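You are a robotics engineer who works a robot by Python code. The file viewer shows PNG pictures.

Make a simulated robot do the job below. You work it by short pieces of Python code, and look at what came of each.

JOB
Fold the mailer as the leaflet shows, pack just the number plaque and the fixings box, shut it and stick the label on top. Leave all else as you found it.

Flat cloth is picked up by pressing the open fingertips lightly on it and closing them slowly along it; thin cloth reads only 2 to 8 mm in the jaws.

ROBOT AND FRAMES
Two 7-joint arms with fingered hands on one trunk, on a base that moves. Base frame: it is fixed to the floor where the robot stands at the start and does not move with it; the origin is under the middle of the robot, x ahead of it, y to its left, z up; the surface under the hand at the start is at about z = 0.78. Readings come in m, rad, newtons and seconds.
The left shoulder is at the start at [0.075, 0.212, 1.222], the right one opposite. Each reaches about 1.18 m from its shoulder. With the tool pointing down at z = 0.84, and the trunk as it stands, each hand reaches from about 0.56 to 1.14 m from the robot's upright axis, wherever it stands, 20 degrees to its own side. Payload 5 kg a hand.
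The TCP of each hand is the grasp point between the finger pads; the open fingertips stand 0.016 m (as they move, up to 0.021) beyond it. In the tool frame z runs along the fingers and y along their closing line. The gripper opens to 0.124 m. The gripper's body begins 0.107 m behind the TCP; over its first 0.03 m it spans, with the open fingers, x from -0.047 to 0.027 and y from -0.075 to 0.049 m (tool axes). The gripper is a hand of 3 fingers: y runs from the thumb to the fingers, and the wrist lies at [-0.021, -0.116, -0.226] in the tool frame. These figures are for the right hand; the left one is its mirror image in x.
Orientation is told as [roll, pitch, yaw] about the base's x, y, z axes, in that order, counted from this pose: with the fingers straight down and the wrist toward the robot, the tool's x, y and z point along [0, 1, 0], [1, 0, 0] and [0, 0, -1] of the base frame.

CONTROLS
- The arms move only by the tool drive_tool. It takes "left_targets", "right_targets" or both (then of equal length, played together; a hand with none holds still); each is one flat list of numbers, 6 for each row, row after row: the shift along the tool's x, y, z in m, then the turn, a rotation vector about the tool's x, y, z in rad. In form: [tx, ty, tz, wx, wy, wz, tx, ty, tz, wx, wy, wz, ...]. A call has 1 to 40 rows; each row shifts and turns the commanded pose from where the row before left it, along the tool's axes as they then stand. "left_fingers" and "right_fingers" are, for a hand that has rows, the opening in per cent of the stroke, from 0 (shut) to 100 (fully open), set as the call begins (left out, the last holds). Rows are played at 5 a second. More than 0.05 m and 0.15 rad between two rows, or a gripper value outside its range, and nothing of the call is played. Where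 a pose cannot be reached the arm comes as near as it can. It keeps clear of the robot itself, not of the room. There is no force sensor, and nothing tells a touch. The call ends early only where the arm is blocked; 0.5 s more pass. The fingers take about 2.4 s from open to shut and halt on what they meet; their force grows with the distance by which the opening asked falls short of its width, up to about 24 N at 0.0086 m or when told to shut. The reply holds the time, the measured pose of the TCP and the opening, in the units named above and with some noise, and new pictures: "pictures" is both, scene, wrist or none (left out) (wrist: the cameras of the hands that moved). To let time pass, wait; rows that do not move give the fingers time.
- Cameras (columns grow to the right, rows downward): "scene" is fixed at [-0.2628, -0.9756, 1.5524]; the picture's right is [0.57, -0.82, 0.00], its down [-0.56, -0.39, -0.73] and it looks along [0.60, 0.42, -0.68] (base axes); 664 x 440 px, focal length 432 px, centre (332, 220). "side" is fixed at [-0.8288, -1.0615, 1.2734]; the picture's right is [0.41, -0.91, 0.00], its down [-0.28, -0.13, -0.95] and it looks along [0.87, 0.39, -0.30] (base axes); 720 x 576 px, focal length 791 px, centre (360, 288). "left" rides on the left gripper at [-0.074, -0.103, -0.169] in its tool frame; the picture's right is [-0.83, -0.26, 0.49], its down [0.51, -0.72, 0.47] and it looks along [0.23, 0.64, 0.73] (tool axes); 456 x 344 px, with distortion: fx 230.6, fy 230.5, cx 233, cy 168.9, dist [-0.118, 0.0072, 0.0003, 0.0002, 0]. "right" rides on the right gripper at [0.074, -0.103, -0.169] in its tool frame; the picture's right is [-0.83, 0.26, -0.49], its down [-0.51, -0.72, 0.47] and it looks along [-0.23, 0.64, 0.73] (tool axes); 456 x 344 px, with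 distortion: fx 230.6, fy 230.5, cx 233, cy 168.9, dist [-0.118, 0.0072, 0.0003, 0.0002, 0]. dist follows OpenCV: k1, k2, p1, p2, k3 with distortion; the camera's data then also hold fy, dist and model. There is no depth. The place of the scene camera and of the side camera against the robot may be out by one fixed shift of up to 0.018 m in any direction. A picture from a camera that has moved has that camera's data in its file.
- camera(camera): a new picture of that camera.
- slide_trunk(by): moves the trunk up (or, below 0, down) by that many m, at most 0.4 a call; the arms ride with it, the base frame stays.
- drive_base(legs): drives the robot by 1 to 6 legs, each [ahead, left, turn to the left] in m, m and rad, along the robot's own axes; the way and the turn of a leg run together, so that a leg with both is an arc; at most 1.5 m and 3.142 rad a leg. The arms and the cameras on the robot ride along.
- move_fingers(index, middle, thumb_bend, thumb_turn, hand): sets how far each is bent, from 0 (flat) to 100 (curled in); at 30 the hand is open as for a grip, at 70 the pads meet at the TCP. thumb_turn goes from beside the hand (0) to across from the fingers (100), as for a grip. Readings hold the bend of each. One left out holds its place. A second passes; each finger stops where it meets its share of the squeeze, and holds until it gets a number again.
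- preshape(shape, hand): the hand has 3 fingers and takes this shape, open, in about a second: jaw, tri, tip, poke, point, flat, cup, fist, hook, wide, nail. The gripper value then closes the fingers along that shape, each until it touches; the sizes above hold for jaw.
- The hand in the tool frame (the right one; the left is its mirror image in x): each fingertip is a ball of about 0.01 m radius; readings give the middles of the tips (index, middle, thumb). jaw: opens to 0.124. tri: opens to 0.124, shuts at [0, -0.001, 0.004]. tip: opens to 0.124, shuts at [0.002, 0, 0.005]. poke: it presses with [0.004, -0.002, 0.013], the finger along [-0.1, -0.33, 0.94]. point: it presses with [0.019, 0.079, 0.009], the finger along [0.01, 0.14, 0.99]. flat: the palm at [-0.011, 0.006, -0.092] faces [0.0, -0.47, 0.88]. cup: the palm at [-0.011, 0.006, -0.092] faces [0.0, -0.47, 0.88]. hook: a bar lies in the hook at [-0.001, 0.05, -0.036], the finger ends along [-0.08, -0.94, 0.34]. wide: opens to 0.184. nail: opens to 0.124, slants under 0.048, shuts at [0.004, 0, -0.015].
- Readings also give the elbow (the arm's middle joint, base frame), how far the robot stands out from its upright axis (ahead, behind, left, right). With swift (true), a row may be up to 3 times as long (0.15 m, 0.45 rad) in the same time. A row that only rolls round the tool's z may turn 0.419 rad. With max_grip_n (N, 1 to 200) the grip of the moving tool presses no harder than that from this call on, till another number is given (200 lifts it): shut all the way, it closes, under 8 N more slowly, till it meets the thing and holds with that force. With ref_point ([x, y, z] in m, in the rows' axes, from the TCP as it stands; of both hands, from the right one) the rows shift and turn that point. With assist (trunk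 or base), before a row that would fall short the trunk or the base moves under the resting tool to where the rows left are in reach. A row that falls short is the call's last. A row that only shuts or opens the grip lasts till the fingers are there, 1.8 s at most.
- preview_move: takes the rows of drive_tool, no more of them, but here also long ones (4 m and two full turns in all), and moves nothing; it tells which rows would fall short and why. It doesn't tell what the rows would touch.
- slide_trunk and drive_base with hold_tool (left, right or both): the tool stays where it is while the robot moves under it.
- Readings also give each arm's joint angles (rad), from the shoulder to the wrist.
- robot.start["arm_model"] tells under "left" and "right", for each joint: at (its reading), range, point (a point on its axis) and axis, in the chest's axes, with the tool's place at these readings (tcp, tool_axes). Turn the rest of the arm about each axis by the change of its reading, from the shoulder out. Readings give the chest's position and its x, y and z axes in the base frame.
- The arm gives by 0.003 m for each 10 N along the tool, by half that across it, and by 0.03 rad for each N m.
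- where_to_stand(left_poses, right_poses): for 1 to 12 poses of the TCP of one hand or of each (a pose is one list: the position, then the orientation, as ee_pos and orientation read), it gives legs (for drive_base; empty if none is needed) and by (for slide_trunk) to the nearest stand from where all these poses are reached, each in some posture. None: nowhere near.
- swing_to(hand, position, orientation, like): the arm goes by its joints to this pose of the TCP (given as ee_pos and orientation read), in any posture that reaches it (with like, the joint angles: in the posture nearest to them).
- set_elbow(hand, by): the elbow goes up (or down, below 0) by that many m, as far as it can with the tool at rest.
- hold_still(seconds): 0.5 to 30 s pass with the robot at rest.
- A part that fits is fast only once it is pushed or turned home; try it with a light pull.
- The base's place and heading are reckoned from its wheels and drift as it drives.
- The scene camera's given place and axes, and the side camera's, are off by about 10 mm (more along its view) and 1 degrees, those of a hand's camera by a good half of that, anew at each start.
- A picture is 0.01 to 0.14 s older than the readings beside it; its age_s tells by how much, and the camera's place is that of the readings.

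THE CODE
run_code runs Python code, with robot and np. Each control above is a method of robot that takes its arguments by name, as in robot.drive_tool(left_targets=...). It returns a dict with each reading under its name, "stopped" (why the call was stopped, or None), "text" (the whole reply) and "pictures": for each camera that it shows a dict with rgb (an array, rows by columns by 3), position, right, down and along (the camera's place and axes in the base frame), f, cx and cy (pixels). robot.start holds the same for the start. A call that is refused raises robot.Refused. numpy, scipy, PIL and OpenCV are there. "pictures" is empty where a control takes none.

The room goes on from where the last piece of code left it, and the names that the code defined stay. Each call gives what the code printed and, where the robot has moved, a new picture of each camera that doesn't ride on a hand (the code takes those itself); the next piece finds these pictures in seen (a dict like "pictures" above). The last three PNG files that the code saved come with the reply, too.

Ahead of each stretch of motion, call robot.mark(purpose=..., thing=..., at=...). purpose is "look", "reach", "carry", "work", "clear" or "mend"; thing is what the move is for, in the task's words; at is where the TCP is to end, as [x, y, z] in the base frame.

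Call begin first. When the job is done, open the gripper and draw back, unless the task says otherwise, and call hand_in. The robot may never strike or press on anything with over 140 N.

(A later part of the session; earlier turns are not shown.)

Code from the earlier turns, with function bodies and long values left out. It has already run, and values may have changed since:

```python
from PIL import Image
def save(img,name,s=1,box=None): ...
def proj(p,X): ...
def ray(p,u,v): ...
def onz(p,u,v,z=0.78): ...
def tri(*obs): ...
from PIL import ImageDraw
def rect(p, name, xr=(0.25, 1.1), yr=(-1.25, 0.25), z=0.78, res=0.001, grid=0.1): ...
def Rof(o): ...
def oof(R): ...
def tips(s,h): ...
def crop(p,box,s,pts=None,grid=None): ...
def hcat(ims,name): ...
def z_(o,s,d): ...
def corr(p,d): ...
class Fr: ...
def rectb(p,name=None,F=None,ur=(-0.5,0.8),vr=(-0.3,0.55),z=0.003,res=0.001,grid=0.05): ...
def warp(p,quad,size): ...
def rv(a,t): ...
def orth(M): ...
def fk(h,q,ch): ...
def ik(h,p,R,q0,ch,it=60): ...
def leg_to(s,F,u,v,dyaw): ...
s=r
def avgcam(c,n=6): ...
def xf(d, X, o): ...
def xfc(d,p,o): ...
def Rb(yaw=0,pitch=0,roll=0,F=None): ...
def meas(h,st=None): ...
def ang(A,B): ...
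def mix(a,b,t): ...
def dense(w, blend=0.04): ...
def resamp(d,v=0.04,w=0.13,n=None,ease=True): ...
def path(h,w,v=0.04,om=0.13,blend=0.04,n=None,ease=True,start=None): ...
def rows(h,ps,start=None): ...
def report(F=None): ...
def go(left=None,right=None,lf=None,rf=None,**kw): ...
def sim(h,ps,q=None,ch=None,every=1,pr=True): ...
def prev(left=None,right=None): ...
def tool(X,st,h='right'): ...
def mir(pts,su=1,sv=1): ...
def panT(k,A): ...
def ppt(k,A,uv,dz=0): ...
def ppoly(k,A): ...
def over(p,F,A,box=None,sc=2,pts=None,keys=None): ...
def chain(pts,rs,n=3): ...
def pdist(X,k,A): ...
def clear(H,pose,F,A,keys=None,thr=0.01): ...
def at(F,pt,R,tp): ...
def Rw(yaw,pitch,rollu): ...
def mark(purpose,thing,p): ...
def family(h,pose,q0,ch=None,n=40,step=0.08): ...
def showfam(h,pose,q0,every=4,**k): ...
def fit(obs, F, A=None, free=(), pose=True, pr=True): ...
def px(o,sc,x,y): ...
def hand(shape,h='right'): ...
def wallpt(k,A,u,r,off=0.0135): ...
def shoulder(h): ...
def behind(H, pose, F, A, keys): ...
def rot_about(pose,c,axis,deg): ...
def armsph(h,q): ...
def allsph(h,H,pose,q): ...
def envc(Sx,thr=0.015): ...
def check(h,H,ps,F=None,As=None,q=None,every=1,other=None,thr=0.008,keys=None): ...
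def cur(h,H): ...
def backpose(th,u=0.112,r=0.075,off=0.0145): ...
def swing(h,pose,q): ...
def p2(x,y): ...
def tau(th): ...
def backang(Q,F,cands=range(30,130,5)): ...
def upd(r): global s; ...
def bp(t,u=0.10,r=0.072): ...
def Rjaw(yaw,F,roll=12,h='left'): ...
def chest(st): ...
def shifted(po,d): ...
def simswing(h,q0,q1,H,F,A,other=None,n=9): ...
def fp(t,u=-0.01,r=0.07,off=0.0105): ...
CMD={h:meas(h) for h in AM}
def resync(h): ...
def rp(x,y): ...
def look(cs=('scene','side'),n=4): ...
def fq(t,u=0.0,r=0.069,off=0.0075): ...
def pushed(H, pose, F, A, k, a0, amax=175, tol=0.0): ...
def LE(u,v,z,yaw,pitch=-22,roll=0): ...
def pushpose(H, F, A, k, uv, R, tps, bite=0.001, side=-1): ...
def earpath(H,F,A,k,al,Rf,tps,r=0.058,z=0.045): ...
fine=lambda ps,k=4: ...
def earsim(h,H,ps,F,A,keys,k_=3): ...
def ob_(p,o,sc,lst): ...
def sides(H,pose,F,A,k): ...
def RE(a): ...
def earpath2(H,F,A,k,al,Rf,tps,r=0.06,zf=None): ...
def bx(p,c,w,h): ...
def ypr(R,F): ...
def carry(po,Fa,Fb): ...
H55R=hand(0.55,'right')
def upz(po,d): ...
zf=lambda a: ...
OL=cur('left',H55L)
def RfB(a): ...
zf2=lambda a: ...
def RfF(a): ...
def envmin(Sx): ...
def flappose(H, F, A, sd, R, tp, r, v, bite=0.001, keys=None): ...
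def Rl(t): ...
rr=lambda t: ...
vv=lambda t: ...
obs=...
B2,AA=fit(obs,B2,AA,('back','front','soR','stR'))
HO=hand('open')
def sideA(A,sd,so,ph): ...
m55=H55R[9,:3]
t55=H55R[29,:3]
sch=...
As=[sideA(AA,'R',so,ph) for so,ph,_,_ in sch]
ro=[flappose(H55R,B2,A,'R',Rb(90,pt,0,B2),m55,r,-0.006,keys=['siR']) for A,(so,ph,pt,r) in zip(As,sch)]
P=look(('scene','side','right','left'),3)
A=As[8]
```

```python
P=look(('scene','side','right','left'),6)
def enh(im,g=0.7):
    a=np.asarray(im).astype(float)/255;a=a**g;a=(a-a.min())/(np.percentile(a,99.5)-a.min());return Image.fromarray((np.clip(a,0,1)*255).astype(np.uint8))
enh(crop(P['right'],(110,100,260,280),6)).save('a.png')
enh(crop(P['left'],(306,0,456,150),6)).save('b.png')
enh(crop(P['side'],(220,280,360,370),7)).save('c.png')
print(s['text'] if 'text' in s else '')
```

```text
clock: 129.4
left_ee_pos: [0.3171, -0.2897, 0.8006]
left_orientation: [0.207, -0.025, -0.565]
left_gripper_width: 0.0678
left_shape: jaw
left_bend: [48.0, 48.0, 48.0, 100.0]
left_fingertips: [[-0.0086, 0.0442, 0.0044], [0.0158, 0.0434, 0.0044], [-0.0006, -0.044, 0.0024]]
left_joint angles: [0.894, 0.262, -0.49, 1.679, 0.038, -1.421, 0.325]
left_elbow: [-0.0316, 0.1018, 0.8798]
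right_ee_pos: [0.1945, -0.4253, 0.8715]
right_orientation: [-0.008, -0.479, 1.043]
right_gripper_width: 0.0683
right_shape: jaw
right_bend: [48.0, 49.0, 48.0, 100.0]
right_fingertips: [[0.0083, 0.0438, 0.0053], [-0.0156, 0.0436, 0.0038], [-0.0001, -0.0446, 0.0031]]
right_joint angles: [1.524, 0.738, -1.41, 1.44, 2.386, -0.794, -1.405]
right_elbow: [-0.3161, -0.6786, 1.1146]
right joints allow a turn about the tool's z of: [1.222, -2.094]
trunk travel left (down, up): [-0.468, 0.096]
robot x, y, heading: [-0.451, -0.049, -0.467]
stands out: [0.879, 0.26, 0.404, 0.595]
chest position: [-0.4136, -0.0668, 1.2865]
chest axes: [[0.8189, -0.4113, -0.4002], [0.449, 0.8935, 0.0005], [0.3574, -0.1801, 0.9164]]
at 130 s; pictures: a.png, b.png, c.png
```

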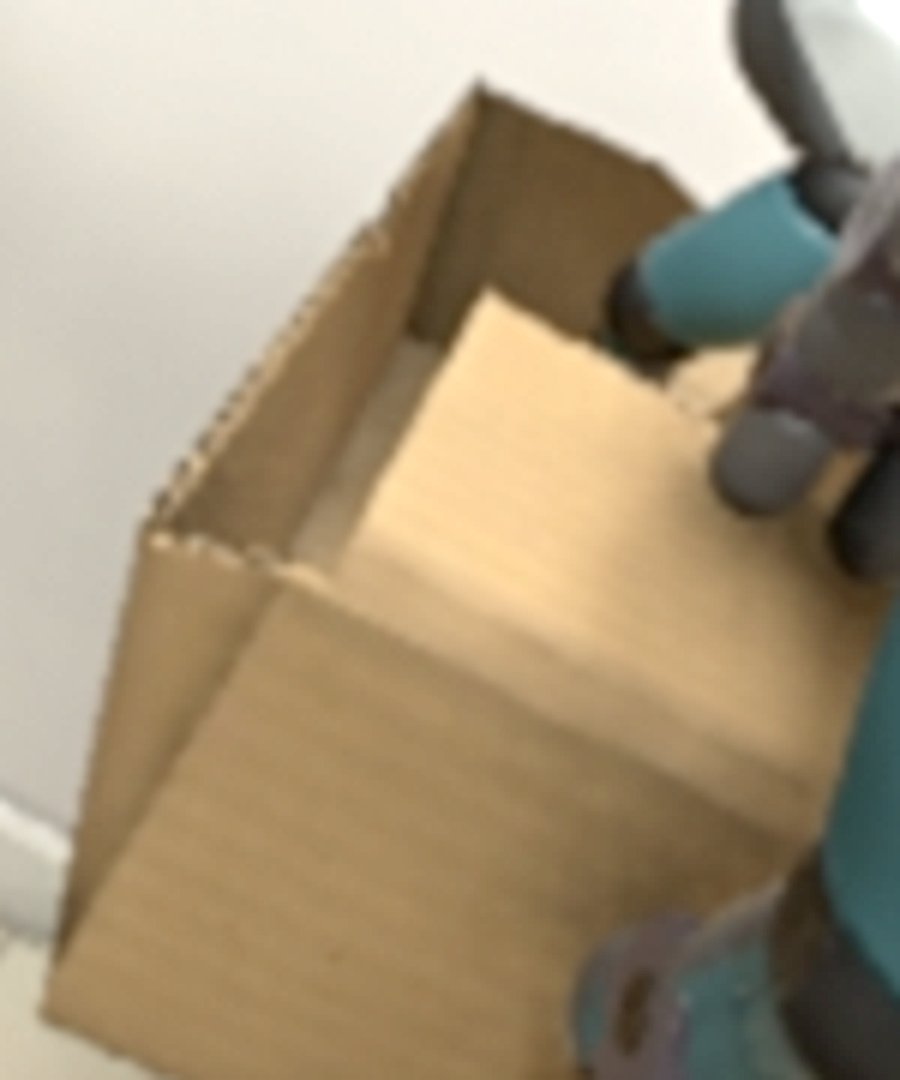

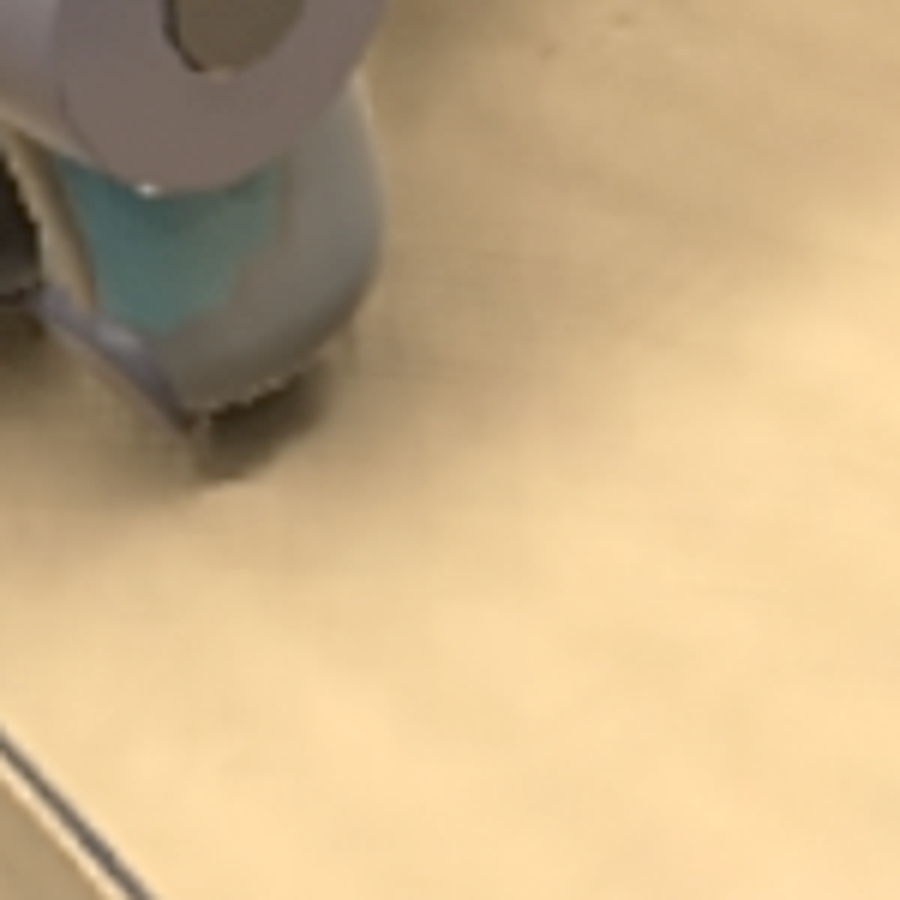

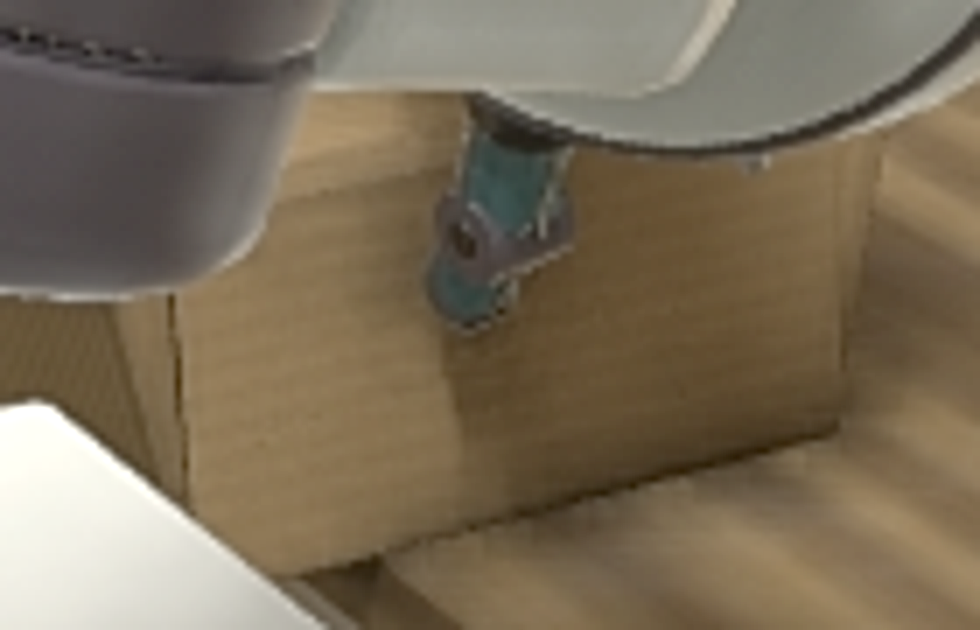

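```python
upd(robot.hold_still(seconds=0.5));report(B2)
P=look(('scene','side','right','left'),4)
obs=ob_(P['right'],(110,100),6,[('siR',(0.313,-0.08),490,287),('soR',(0.22,-0.088),280,585),('base',(0.133,-0.088),45,1015),('front',(0.13,-0.174),147,530),('front',(-0.13,-0.174),480,80),('siR',(0.231,-0.083),360,535)])
obs+=ob_(P['scene'],(190,140),5,[('siR',(0.313,-0.08),183,342),('siR',(0.313,0.08),509,249),('back',(-0.13,0.175),443,77),('lid',(0.122,0.343),693,45)][:3])
obs+=ob_(P['side'],(220,280),7,[('base',(0.133,0.088),838,428)])
G,A=fit(obs,B2,dict(As[8]),('back','front','soR','stR','siR'))
over(P['left'],G,A,None,2).save('a.png')
hcat([over(P['scene'],G,A,(200,50,360,300),4),over(P['right'],G,A,(110,100,360,340),4)],'b.png')
```

```text
left tcp [-0.0716  0.0171  0.0209] err [-0.   3.   6.3] rot [-0.004 -0.001 -0.003] w 0.0684 elbow [-0.17 -0.65  0.1 ] q [0.895, 0.262, -0.489, 1.679, 0.038, -1.422, 0.325]
   tips [[-0.0624, 0.0611, 0.016], [-0.0863, 0.0611, 0.021], [-0.0744, -0.0275, 0.0156]] [48.0, 48.0, 47.0, 100.0]
right tcp [ 0.104  -0.022   0.0912] err [-2. -0.  6.] rot [ 0.008  0.029 -0.004] w 0.0691 elbow [ 0.64 -0.45  0.33] q [1.52, 0.738, -1.407, 1.44, 2.388, -0.792, -1.408]
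   tips [[0.0627, -0.0303, 0.1068], [0.0597, -0.0056, 0.1076], [0.142, -0.0219, 0.0677]] [48.0, 46.0, 48.0, 100.0]
res [[0.6, 0.1], [0.6, 0.2], [-2.2, -0.4], [0.1, 0.0], [-0.0, -0.3], [-0.1, -0.1], [0.2, 0.4], [-0.5, 0.2], [-0.0, -0.7], [0.5, -0.3]] 
frame [ 0.027  -0.1583  0.    ] yaw 4.46 {'back': 77.9, 'front': 78.6, 'ebR': 91.3, 'efL': 89.8, 'ebL': 86.9, 'soL': 0.0, 'lid': -1.7, 'efR': 87.7, 'soR': 89.9, 'stR': 63.1, 'siR': 23.5}
at 131 s; pictures: scene, side, a.png, b.png
```

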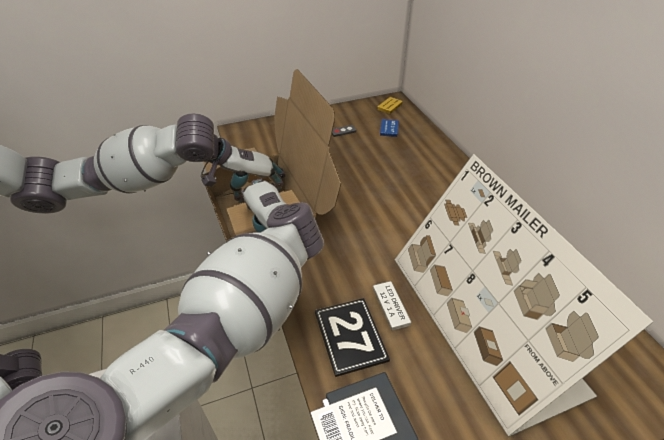

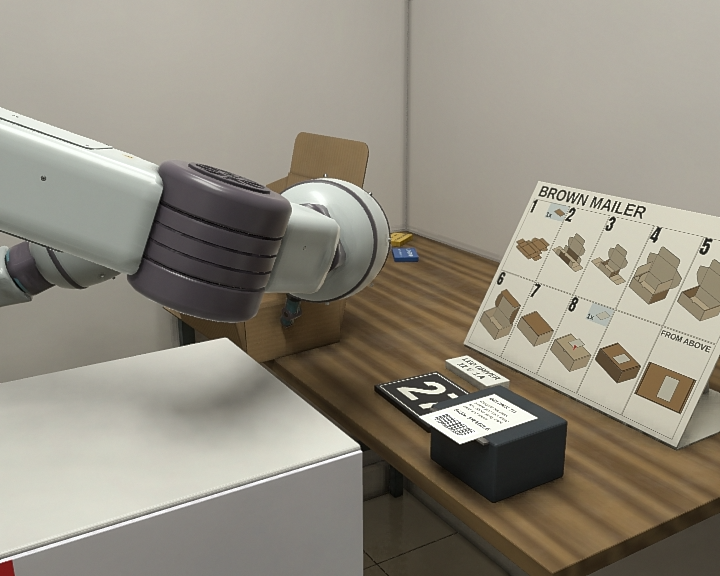

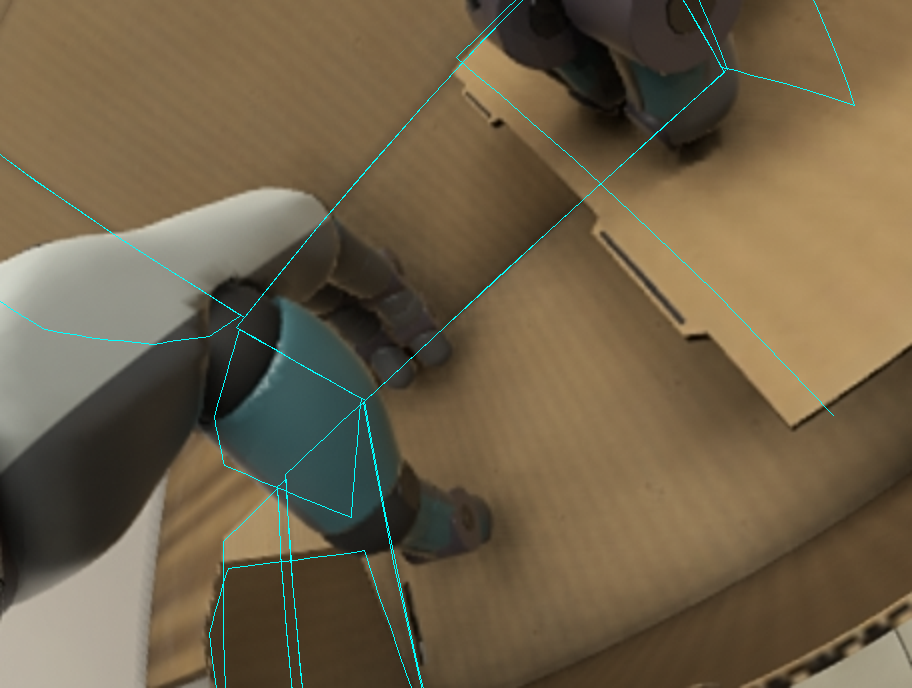

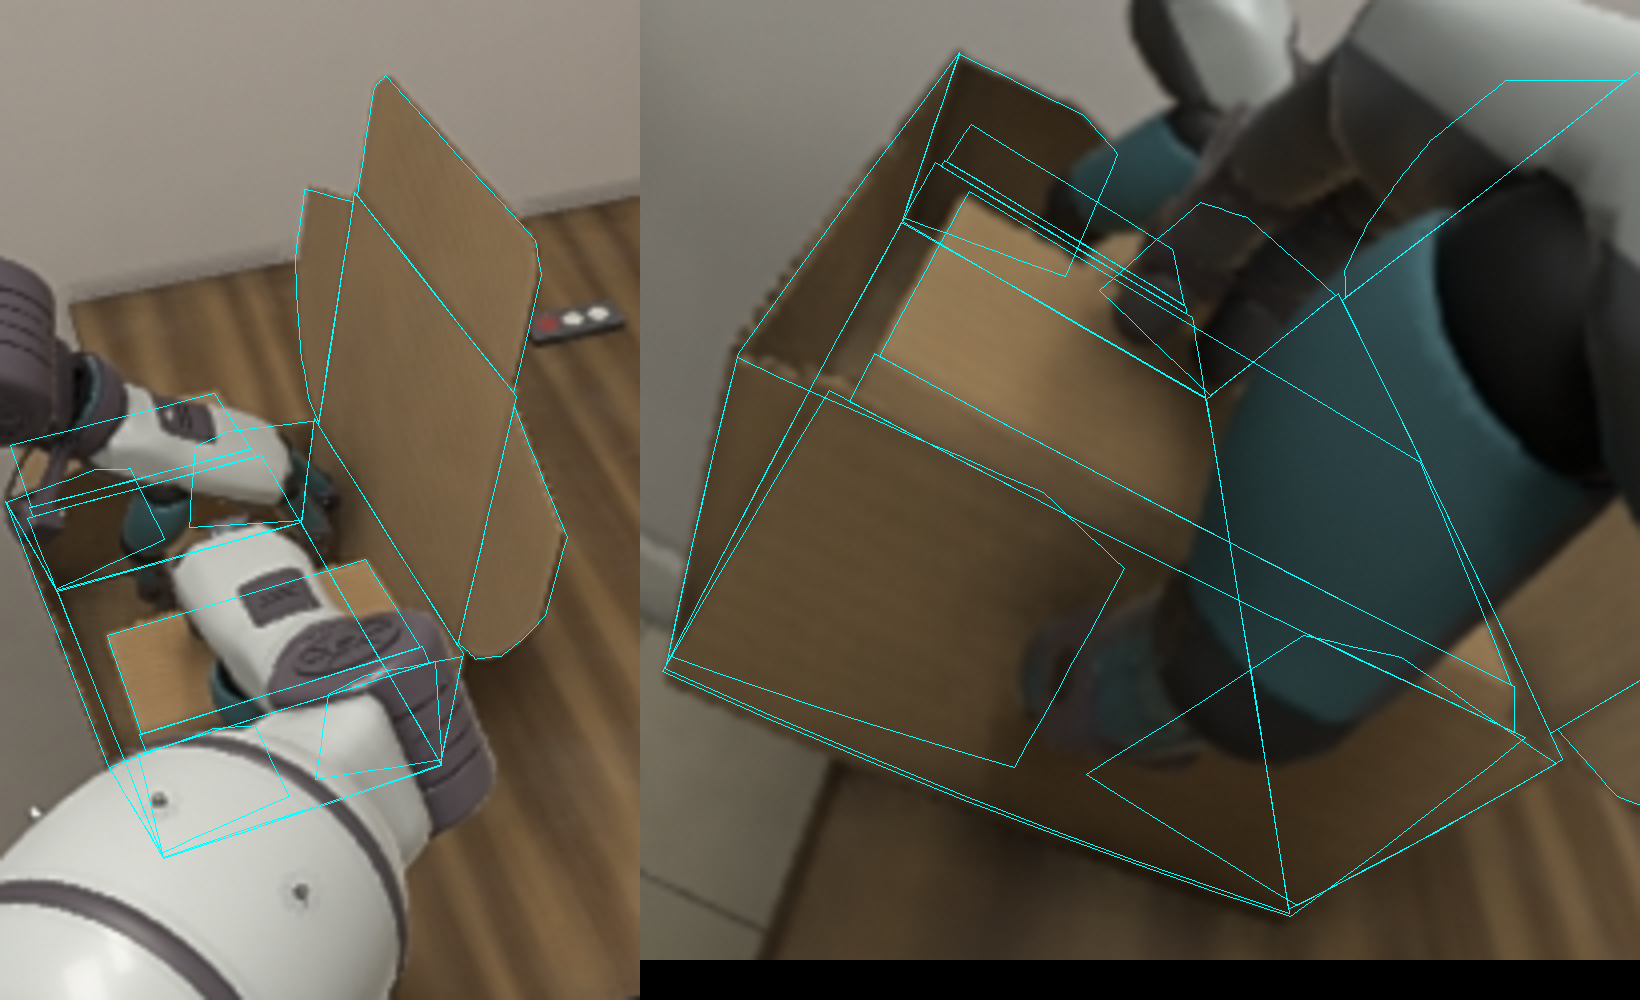

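```python
P=look(('right',),8)
box=(125,170,185,215);sc=18
im=enh(crop(P['right'],box,sc));d=ImageDraw.Draw(im)
im0=im.copy()
for a,col in [(90,(0,255,255)),(105,(0,255,0)),(120,(255,0,0)),(135,(0,0,255))]:
    X=G.w(np.array([ppt('efR',dict(A,efR=a),uv) for uv in [(0.13,-0.173),(0.19,-0.168)]]))
    uv=(proj(P['right'],X)-box[:2])*sc;d.line([tuple(x) for x in uv],fill=col)
hcat([im0.resize((900,675)),im.resize((900,675))],'a.png')
```

```text
at 131 s; pictures: a.png
```

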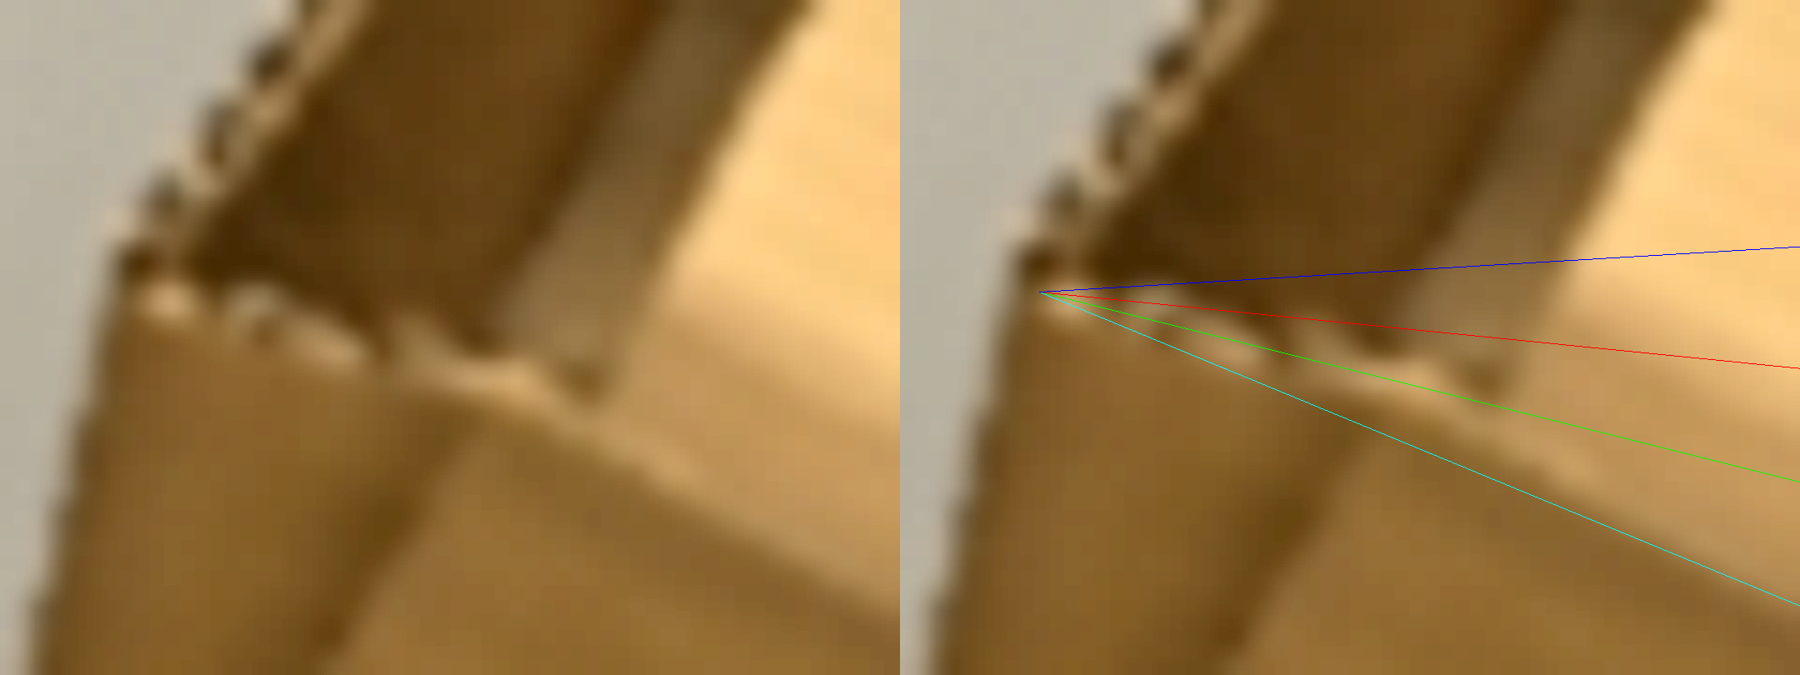

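```python
B2=G;AA.update(back=A['back'],front=A['front'])
def eartop(A,k,d=0.05):
    g=1 if k[-1]=='R' else -1;sv=1 if k[1]=='b' else -1
    Rk,t=panT(k,A);return ppt(k,A,(g*(0.13+d),sv*(0.173-0.005*d/0.06)))-Rk[:,2]*0.0015
for a in (78,84,90,92):
    A_=dict(AA,front=a,back=a);print(a,eartop(A_,'efL').round(4),eartop(A_,'ebL').round(4))
def jawtips(f,h):
    H=hand(f,h);return H[19,:3],H[9,:3],H[29,:3]
def twotip(F,pi,pt,h,roll=12):
    # index tip at pi, thumb tip at pt (frame F), hand down
    pi=np.array(pi);pt=np.array(pt);L=np.linalg.norm(pi-pt)
    fs=np.linspace(0,1,201);Ls=[np.linalg.norm(jawtips(f,h)[0]-jawtips(f,h)[2]) for f in fs[::20]]
    f=float(np.interp(L,Ls,fs[::20]));i_,m_,t_=jawtips(f,h)
    dv=pi-pt;R=Rjaw(np.degrees(np.arctan2(-dv[0],dv[1])),F,roll,h)
    a=R@(i_-t_);b=F.d(dv);ax=np.cross(a,b);R=rv(ax/np.linalg.norm(ax),np.arctan2(np.linalg.norm(ax),a@b))@R
    return (F.w((pi+pt)/2)-R@((i_+t_)/2),R),f
up=np.array([0,0,1.])
poA,fA=twotip(B2,eartop(AA,'ebL')+up*0.0105,eartop(AA,'efL')+up*0.0105,'left',8)
print(fA,ypr(poA[1],B2),B2.l(poA[0]))
HA=hand(fA,'left')
pl=path('left',[upz(CMD['left'],0.10),upz(poA,0.022),upz(poA,0.012)],v=0.035,blend=0.025)
rb=mix(ro[6],ro[7],0.55)
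pr=[mix(CMD['right'],rb,t) for t in (0.4,0.8,1)]
OR=allsph('right',H55R,rb,np.array(s['right_joint angles']))
q=check('left',HA,pl,B2,sideA(AA,'R',90,80),other=OR)
```

```text
78 [-0.1317 -0.0559  0.0925] [-0.1342  0.056   0.0924]
84 [-0.1317 -0.0467  0.0886] [-0.1342  0.0469  0.0886]
90 [-0.1317 -0.038   0.0838] [-0.1342  0.0382  0.0838]
92 [-0.1317 -0.0352  0.082 ] [-0.1342  0.0354  0.082 ]
0.7364788115922004 [5.6 1.7 8. ] [-0.1367899   0.00067362  0.10678653]
0  m0.56 q [ 0.9  0.3 -0.5  1.7  0.  -1.4  0.3] el [-0.17 -0.65  0.1 ] {'back': (3, 6, 'in')}
1  m0.51 q [ 0.9  0.3 -0.5  1.7  0.1 -1.5  0.3] el [-0.17 -0.64  0.11] {}
2  m0.46 q [ 1.   0.3 -0.5  1.8  0.1 -1.6  0.3] el [-0.18 -0.63  0.11] {}
3  m0.41 q [ 1.   0.3 -0.4  1.8  0.1 -1.6  0.3] el [-0.18 -0.63  0.12] {}
4  m0.38 q [ 1.   0.3 -0.4  1.8  0.1 -1.6  0.3] el [-0.19 -0.63  0.12] {}
5  m0.37 q [ 0.9  0.3 -0.4  1.8  0.1 -1.6  0.4] el [-0.2  -0.64  0.12] {}
6  m0.38 q [ 0.9  0.3 -0.4  1.8  0.1 -1.6  0.4] el [-0.2  -0.65  0.11] {}
at 131 s; pictures: none, as the robot has not moved
```

```python
mark('mend','front and back walls of the mailer',poA[0])
pl=path('left',[shifted(CMD['left'],B2.d([-0.004,-0.014,0.10])),upz(poA,0.02),upz(poA,0.010)],v=0.035,blend=0.025)
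print(go(left=[CMD['left']]*2+pl[:1],right=pr))
print(go(left=pl[1:],lf=fA*100));report(B2)
P=look(('scene','side','right','left'),4)
A=sideA(AA,'R',90,80)
hcat([over(P['scene'],B2,A,(190,110,350,290),5),crop(P['scene'],(190,110,350,290),5)],'a.png')
hcat([over(P['right'],B2,A,(110,60,340,300),4),over(P['left'],B2,A,None,2)],'b.png')
```

```text
True
True
left tcp [-0.1392  0.0027  0.1175] err [-2.4  2.   0.7] rot [ 0.004 -0.003 -0.005] w 0.0922 elbow [-0.2  -0.65  0.11] q [0.925, 0.316, -0.349, 1.843, 0.108, -1.618, 0.356]
   tips [[-0.1368, 0.0582, 0.1134], [-0.1611, 0.0553, 0.1167], [-0.1343, -0.0541, 0.1122]] [41.0, 40.0, 40.0, 99.0]
right tcp [ 0.1106 -0.0206  0.1023] err [-0.3  0.  -0.8] rot [ 0.002 -0.002  0.002] w 0.0684 elbow [ 0.64 -0.46  0.33] q [1.503, 0.752, -1.367, 1.443, 2.417, -0.82, -1.431]
   tips [[0.0699, -0.0286, 0.1194], [0.0702, -0.004, 0.1202], [0.1478, -0.0207, 0.0774]] [48.0, 48.0, 48.0, 100.0]
at 134 s; pictures: scene, side, a.png, b.png
```

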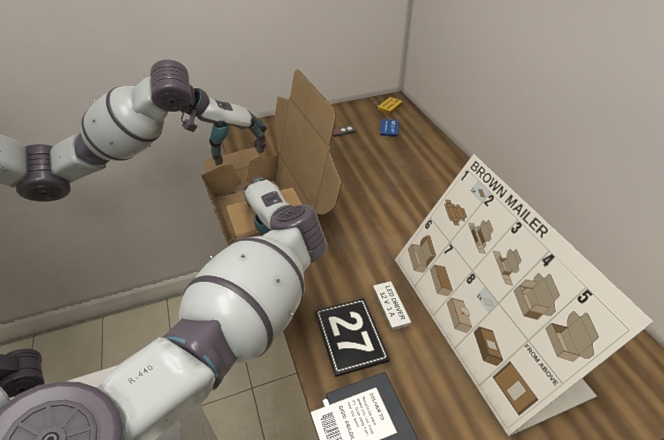

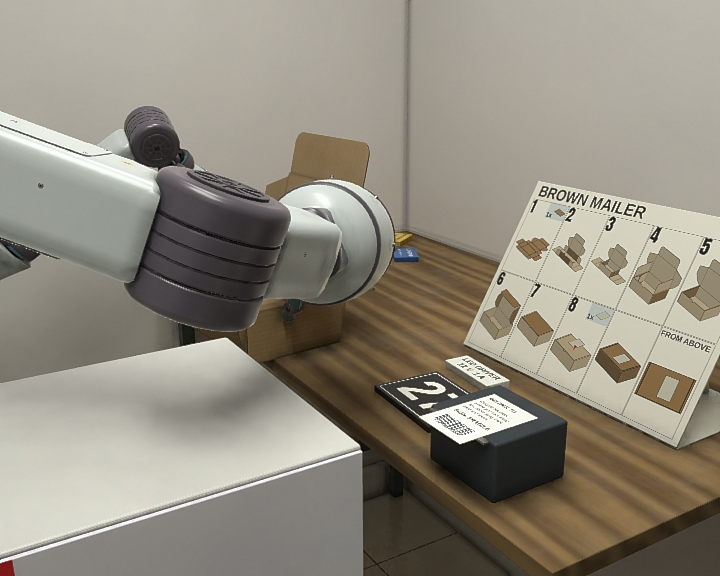

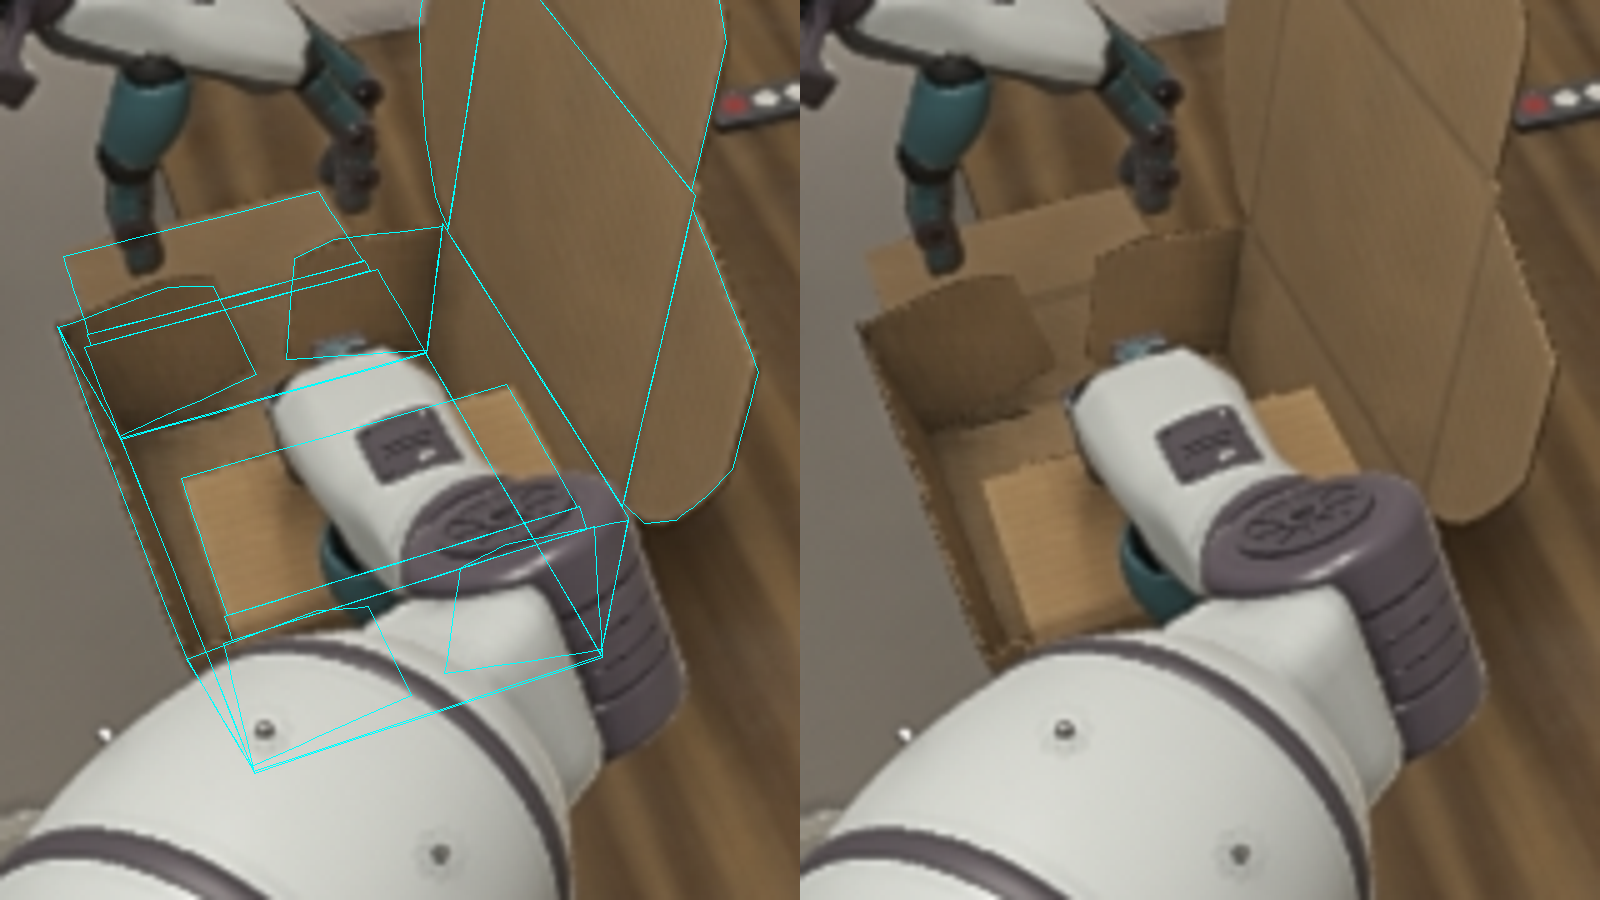

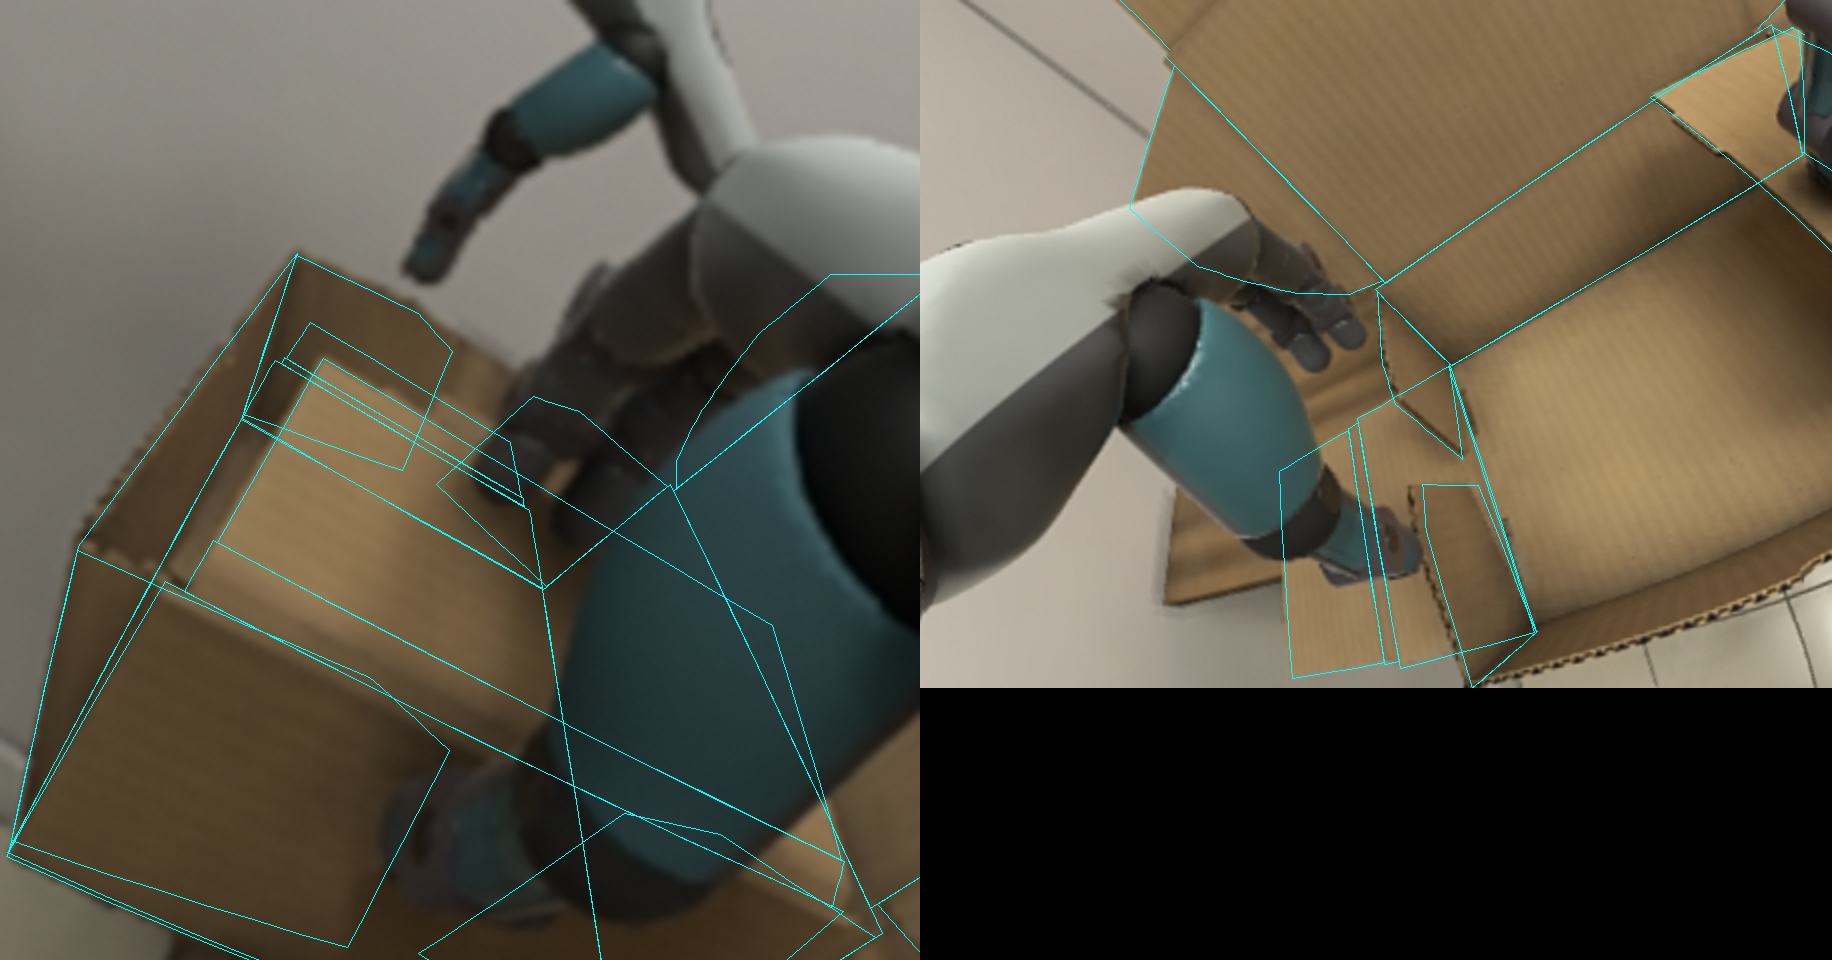

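```python
enh(crop(P['left'],(200,130,330,344),5)).save('a.png')
enh(crop(P['scene'],(195,135,295,205),10)).save('b.png')
```

```text
at 134 s; pictures: a.png, b.png
```

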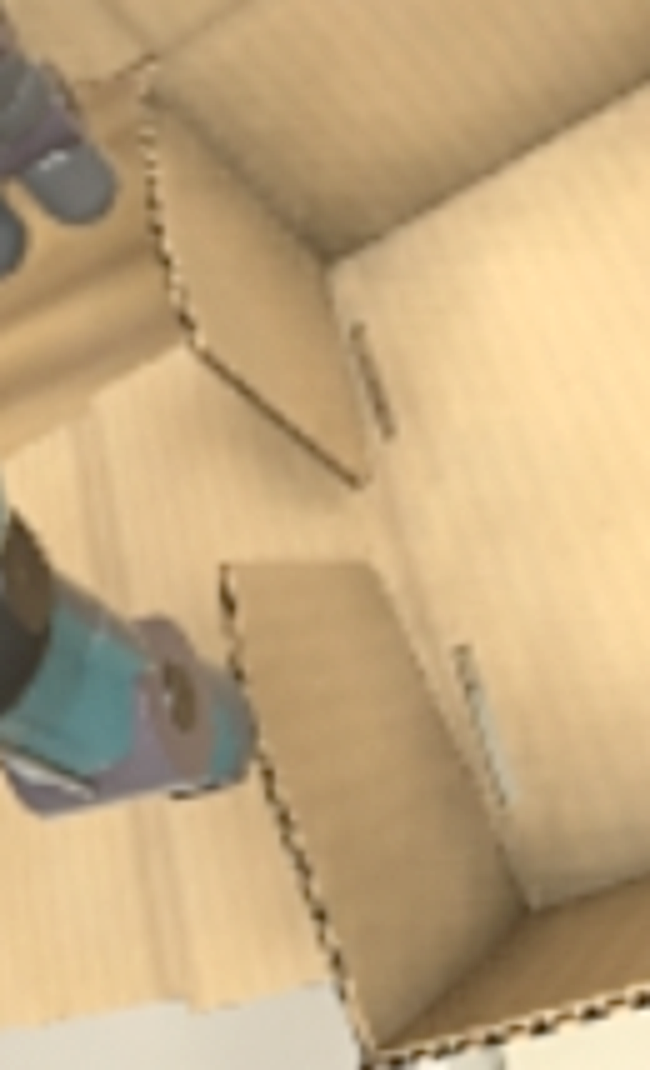

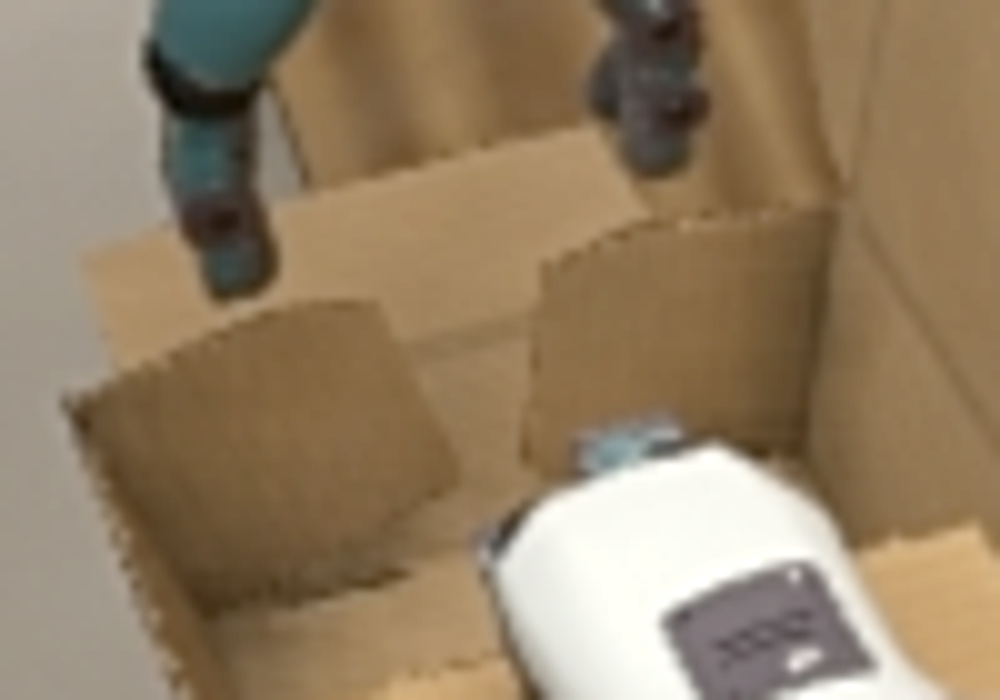

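```python
obs=ob_(P['left'],(200,130),5,[('ebL',(-0.211,0.091),366,486),('ebL',(-0.211,0.157),198,345),('base',(-0.131,0.088),330,266),('base',(-0.131,-0.088),530,910),('efL',(-0.211,-0.091),373,562),('efL',(-0.211,-0.157),231,566),('front',(-0.13,-0.174),378,1050),('back',(-0.13,0.175),155,70)])
obs+=ob_(P['scene'],(195,135),10,[('efL',(-0.211,-0.091),463,482),('efL',(-0.211,-0.157),378,302),('ebL',(-0.211,0.157),542,268),('ebL',(-0.211,0.091),520,465),('front',(-0.13,-0.174),72,403),('back',(-0.13,0.175),842,200),('base',(-0.131,-0.088),208,620)])
obs+=ob_(P['scene'],(190,110),5,[('siR',(0.313,-0.08),183,481),('siR',(0.313,0.08),513,388)])
G,A=fit(obs,B2,sideA(AA,'R',90,80),('back','front','efL','ebL','siR'))
B2=G;AA.update({k:A[k] for k in('back','front','efL','ebL')})
for a in (None,90):
    A_=dict(AA,front=a,back=a) if a else AA;print(a,eartop(A_,'efL',0.045).round(4),eartop(A_,'ebL',0.045).round(4))
report(B2)
```

```text
res [[-0.4, -0.3], [0.1, 0.7], [-0.2, -2.4], [1.6, 1.1], [-0.1, 0.4], [-0.4, -0.9], [-0.3, 0.8], [-2.2, -1.2], [0.2, 0.2], [0.1, 0.6], [0.7, 0.4], [1.5, 0.9], [0.2, -0.1], [0.4, -0.1], [-0.5, 0.7], [0.3, -0.1], [-0.4, 0.0]] 
frame [ 0.0282 -0.1566  0.    ] yaw 3.92 {'back': 78.3, 'front': 78.4, 'ebR': 91.3, 'efL': 85.0, 'ebL': 87.6, 'soL': 0.0, 'lid': -1.7, 'efR': 87.7, 'soR': 90.0, 'stR': 42.4, 'siR': 38.6}
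None [-0.1354 -0.0605  0.0916] [-0.1334  0.0605  0.0917]
90 [-0.1354 -0.0433  0.0842] [-0.1334  0.0431  0.0842]
left tcp [-0.1406 -0.0002  0.1175] err [-2.4  2.   0.7] rot [ 0.004 -0.003 -0.005] w 0.0922 elbow [-0.2  -0.65  0.11] q [0.925, 0.316, -0.349, 1.843, 0.108, -1.618, 0.356]
   tips [[-0.1387, 0.0554, 0.1134], [-0.163, 0.0523, 0.1167], [-0.1351, -0.057, 0.1122]] [41.0, 40.0, 40.0, 99.0]
right tcp [ 0.1094 -0.0211  0.1023] err [-0.3  0.  -0.8] rot [ 0.002 -0.002  0.002] w 0.0684 elbow [ 0.64 -0.46  0.33] q [1.503, 0.752, -1.367, 1.443, 2.417, -0.82, -1.431]
   tips [[0.0688, -0.0295, 0.1194], [0.0689, -0.0049, 0.1202], [0.1466, -0.0209, 0.0774]] [48.0, 48.0, 48.0, 100.0]
at 134 s; pictures: none, as the robot has not moved
```

```python
poB,fB=twotip(B2,(-0.1338,0.056,0.1015),(-0.1358,-0.056,0.1015),'left',8)
poC,fC=twotip(B2,(-0.1338,0.036,0.0935),(-0.1358,-0.036,0.0935),'left',8)
cor=B2.d([0.0012,-0.001,0])
poB=shifted(poB,cor);poC=shifted(poC,cor)
print(fB,fC)
print(go(left=[upz(poB,0.005),poB]));report(B2)
print(go(left=[mix(poB,poC,t) for t in (0.35,0.7,1.0)],lf=fC*100));report(B2)
P=look(('scene','side','right','left'),4)
A=dict(sideA(AA,'R',90,81),front=90,back=90)
hcat([over(P['scene'],B2,A,(190,110,350,290),5),crop(P['scene'],(190,110,350,290),5)],'a.png')
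hcat([over(P['right'],B2,A,(110,60,340,300),4),over(P['left'],B2,A,None,2)],'b.png')
```

```text
0.7431289019120287 0.4140926527627987
True
left tcp [-0.138  -0.001   0.1075] err [-0.5 -0.2  2. ] rot [ 0.001 -0.001  0.001] w 0.0922 elbow [-0.21 -0.65  0.11] q [0.918, 0.323, -0.353, 1.829, 0.134, -1.59, 0.323]
   tips [[-0.1337, 0.0544, 0.103], [-0.1581, 0.0524, 0.1064], [-0.1372, -0.0574, 0.1026]] [41.0, 40.0, 40.0, 99.0]
right tcp [ 0.1096 -0.0212  0.1022] err [-0.2 -0.1 -0.9] rot [ 0.002 -0.002  0.002] w 0.0688 elbow [ 0.64 -0.45  0.33] q [1.503, 0.752, -1.367, 1.443, 2.417, -0.82, -1.431]
   tips [[0.069, -0.0296, 0.1193], [0.069, -0.005, 0.1201], [0.1468, -0.021, 0.0773]] [48.0, 48.0, 48.0, 100.0]
True
left tcp [-0.1379 -0.0018  0.1018] err [-0.7 -0.8  3.9] rot [-0.003  0.002  0.   ] w 0.0565 elbow [-0.2  -0.65  0.11] q [0.904, 0.318, -0.356, 1.829, 0.105, -1.585, 0.347]
   tips [[-0.1334, 0.0354, 0.0959], [-0.1566, 0.0328, 0.1005], [-0.1361, -0.0415, 0.0969]] [53.0, 53.0, 51.0, 100.0]
right tcp [ 0.1094 -0.0208  0.1023] err [-0.4  0.3 -0.8] rot [ 0.003 -0.001  0.001] w 0.0681 elbow [ 0.64 -0.45  0.33] q [1.503, 0.75, -1.367, 1.443, 2.417, -0.82, -1.431]
   tips [[0.0688, -0.0292, 0.1195], [0.0696, -0.0052, 0.1194], [0.1465, -0.0206, 0.0774]] [48.0, 48.0, 48.0, 100.0]
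at 136 s; pictures: scene, side, a.png, b.png
```

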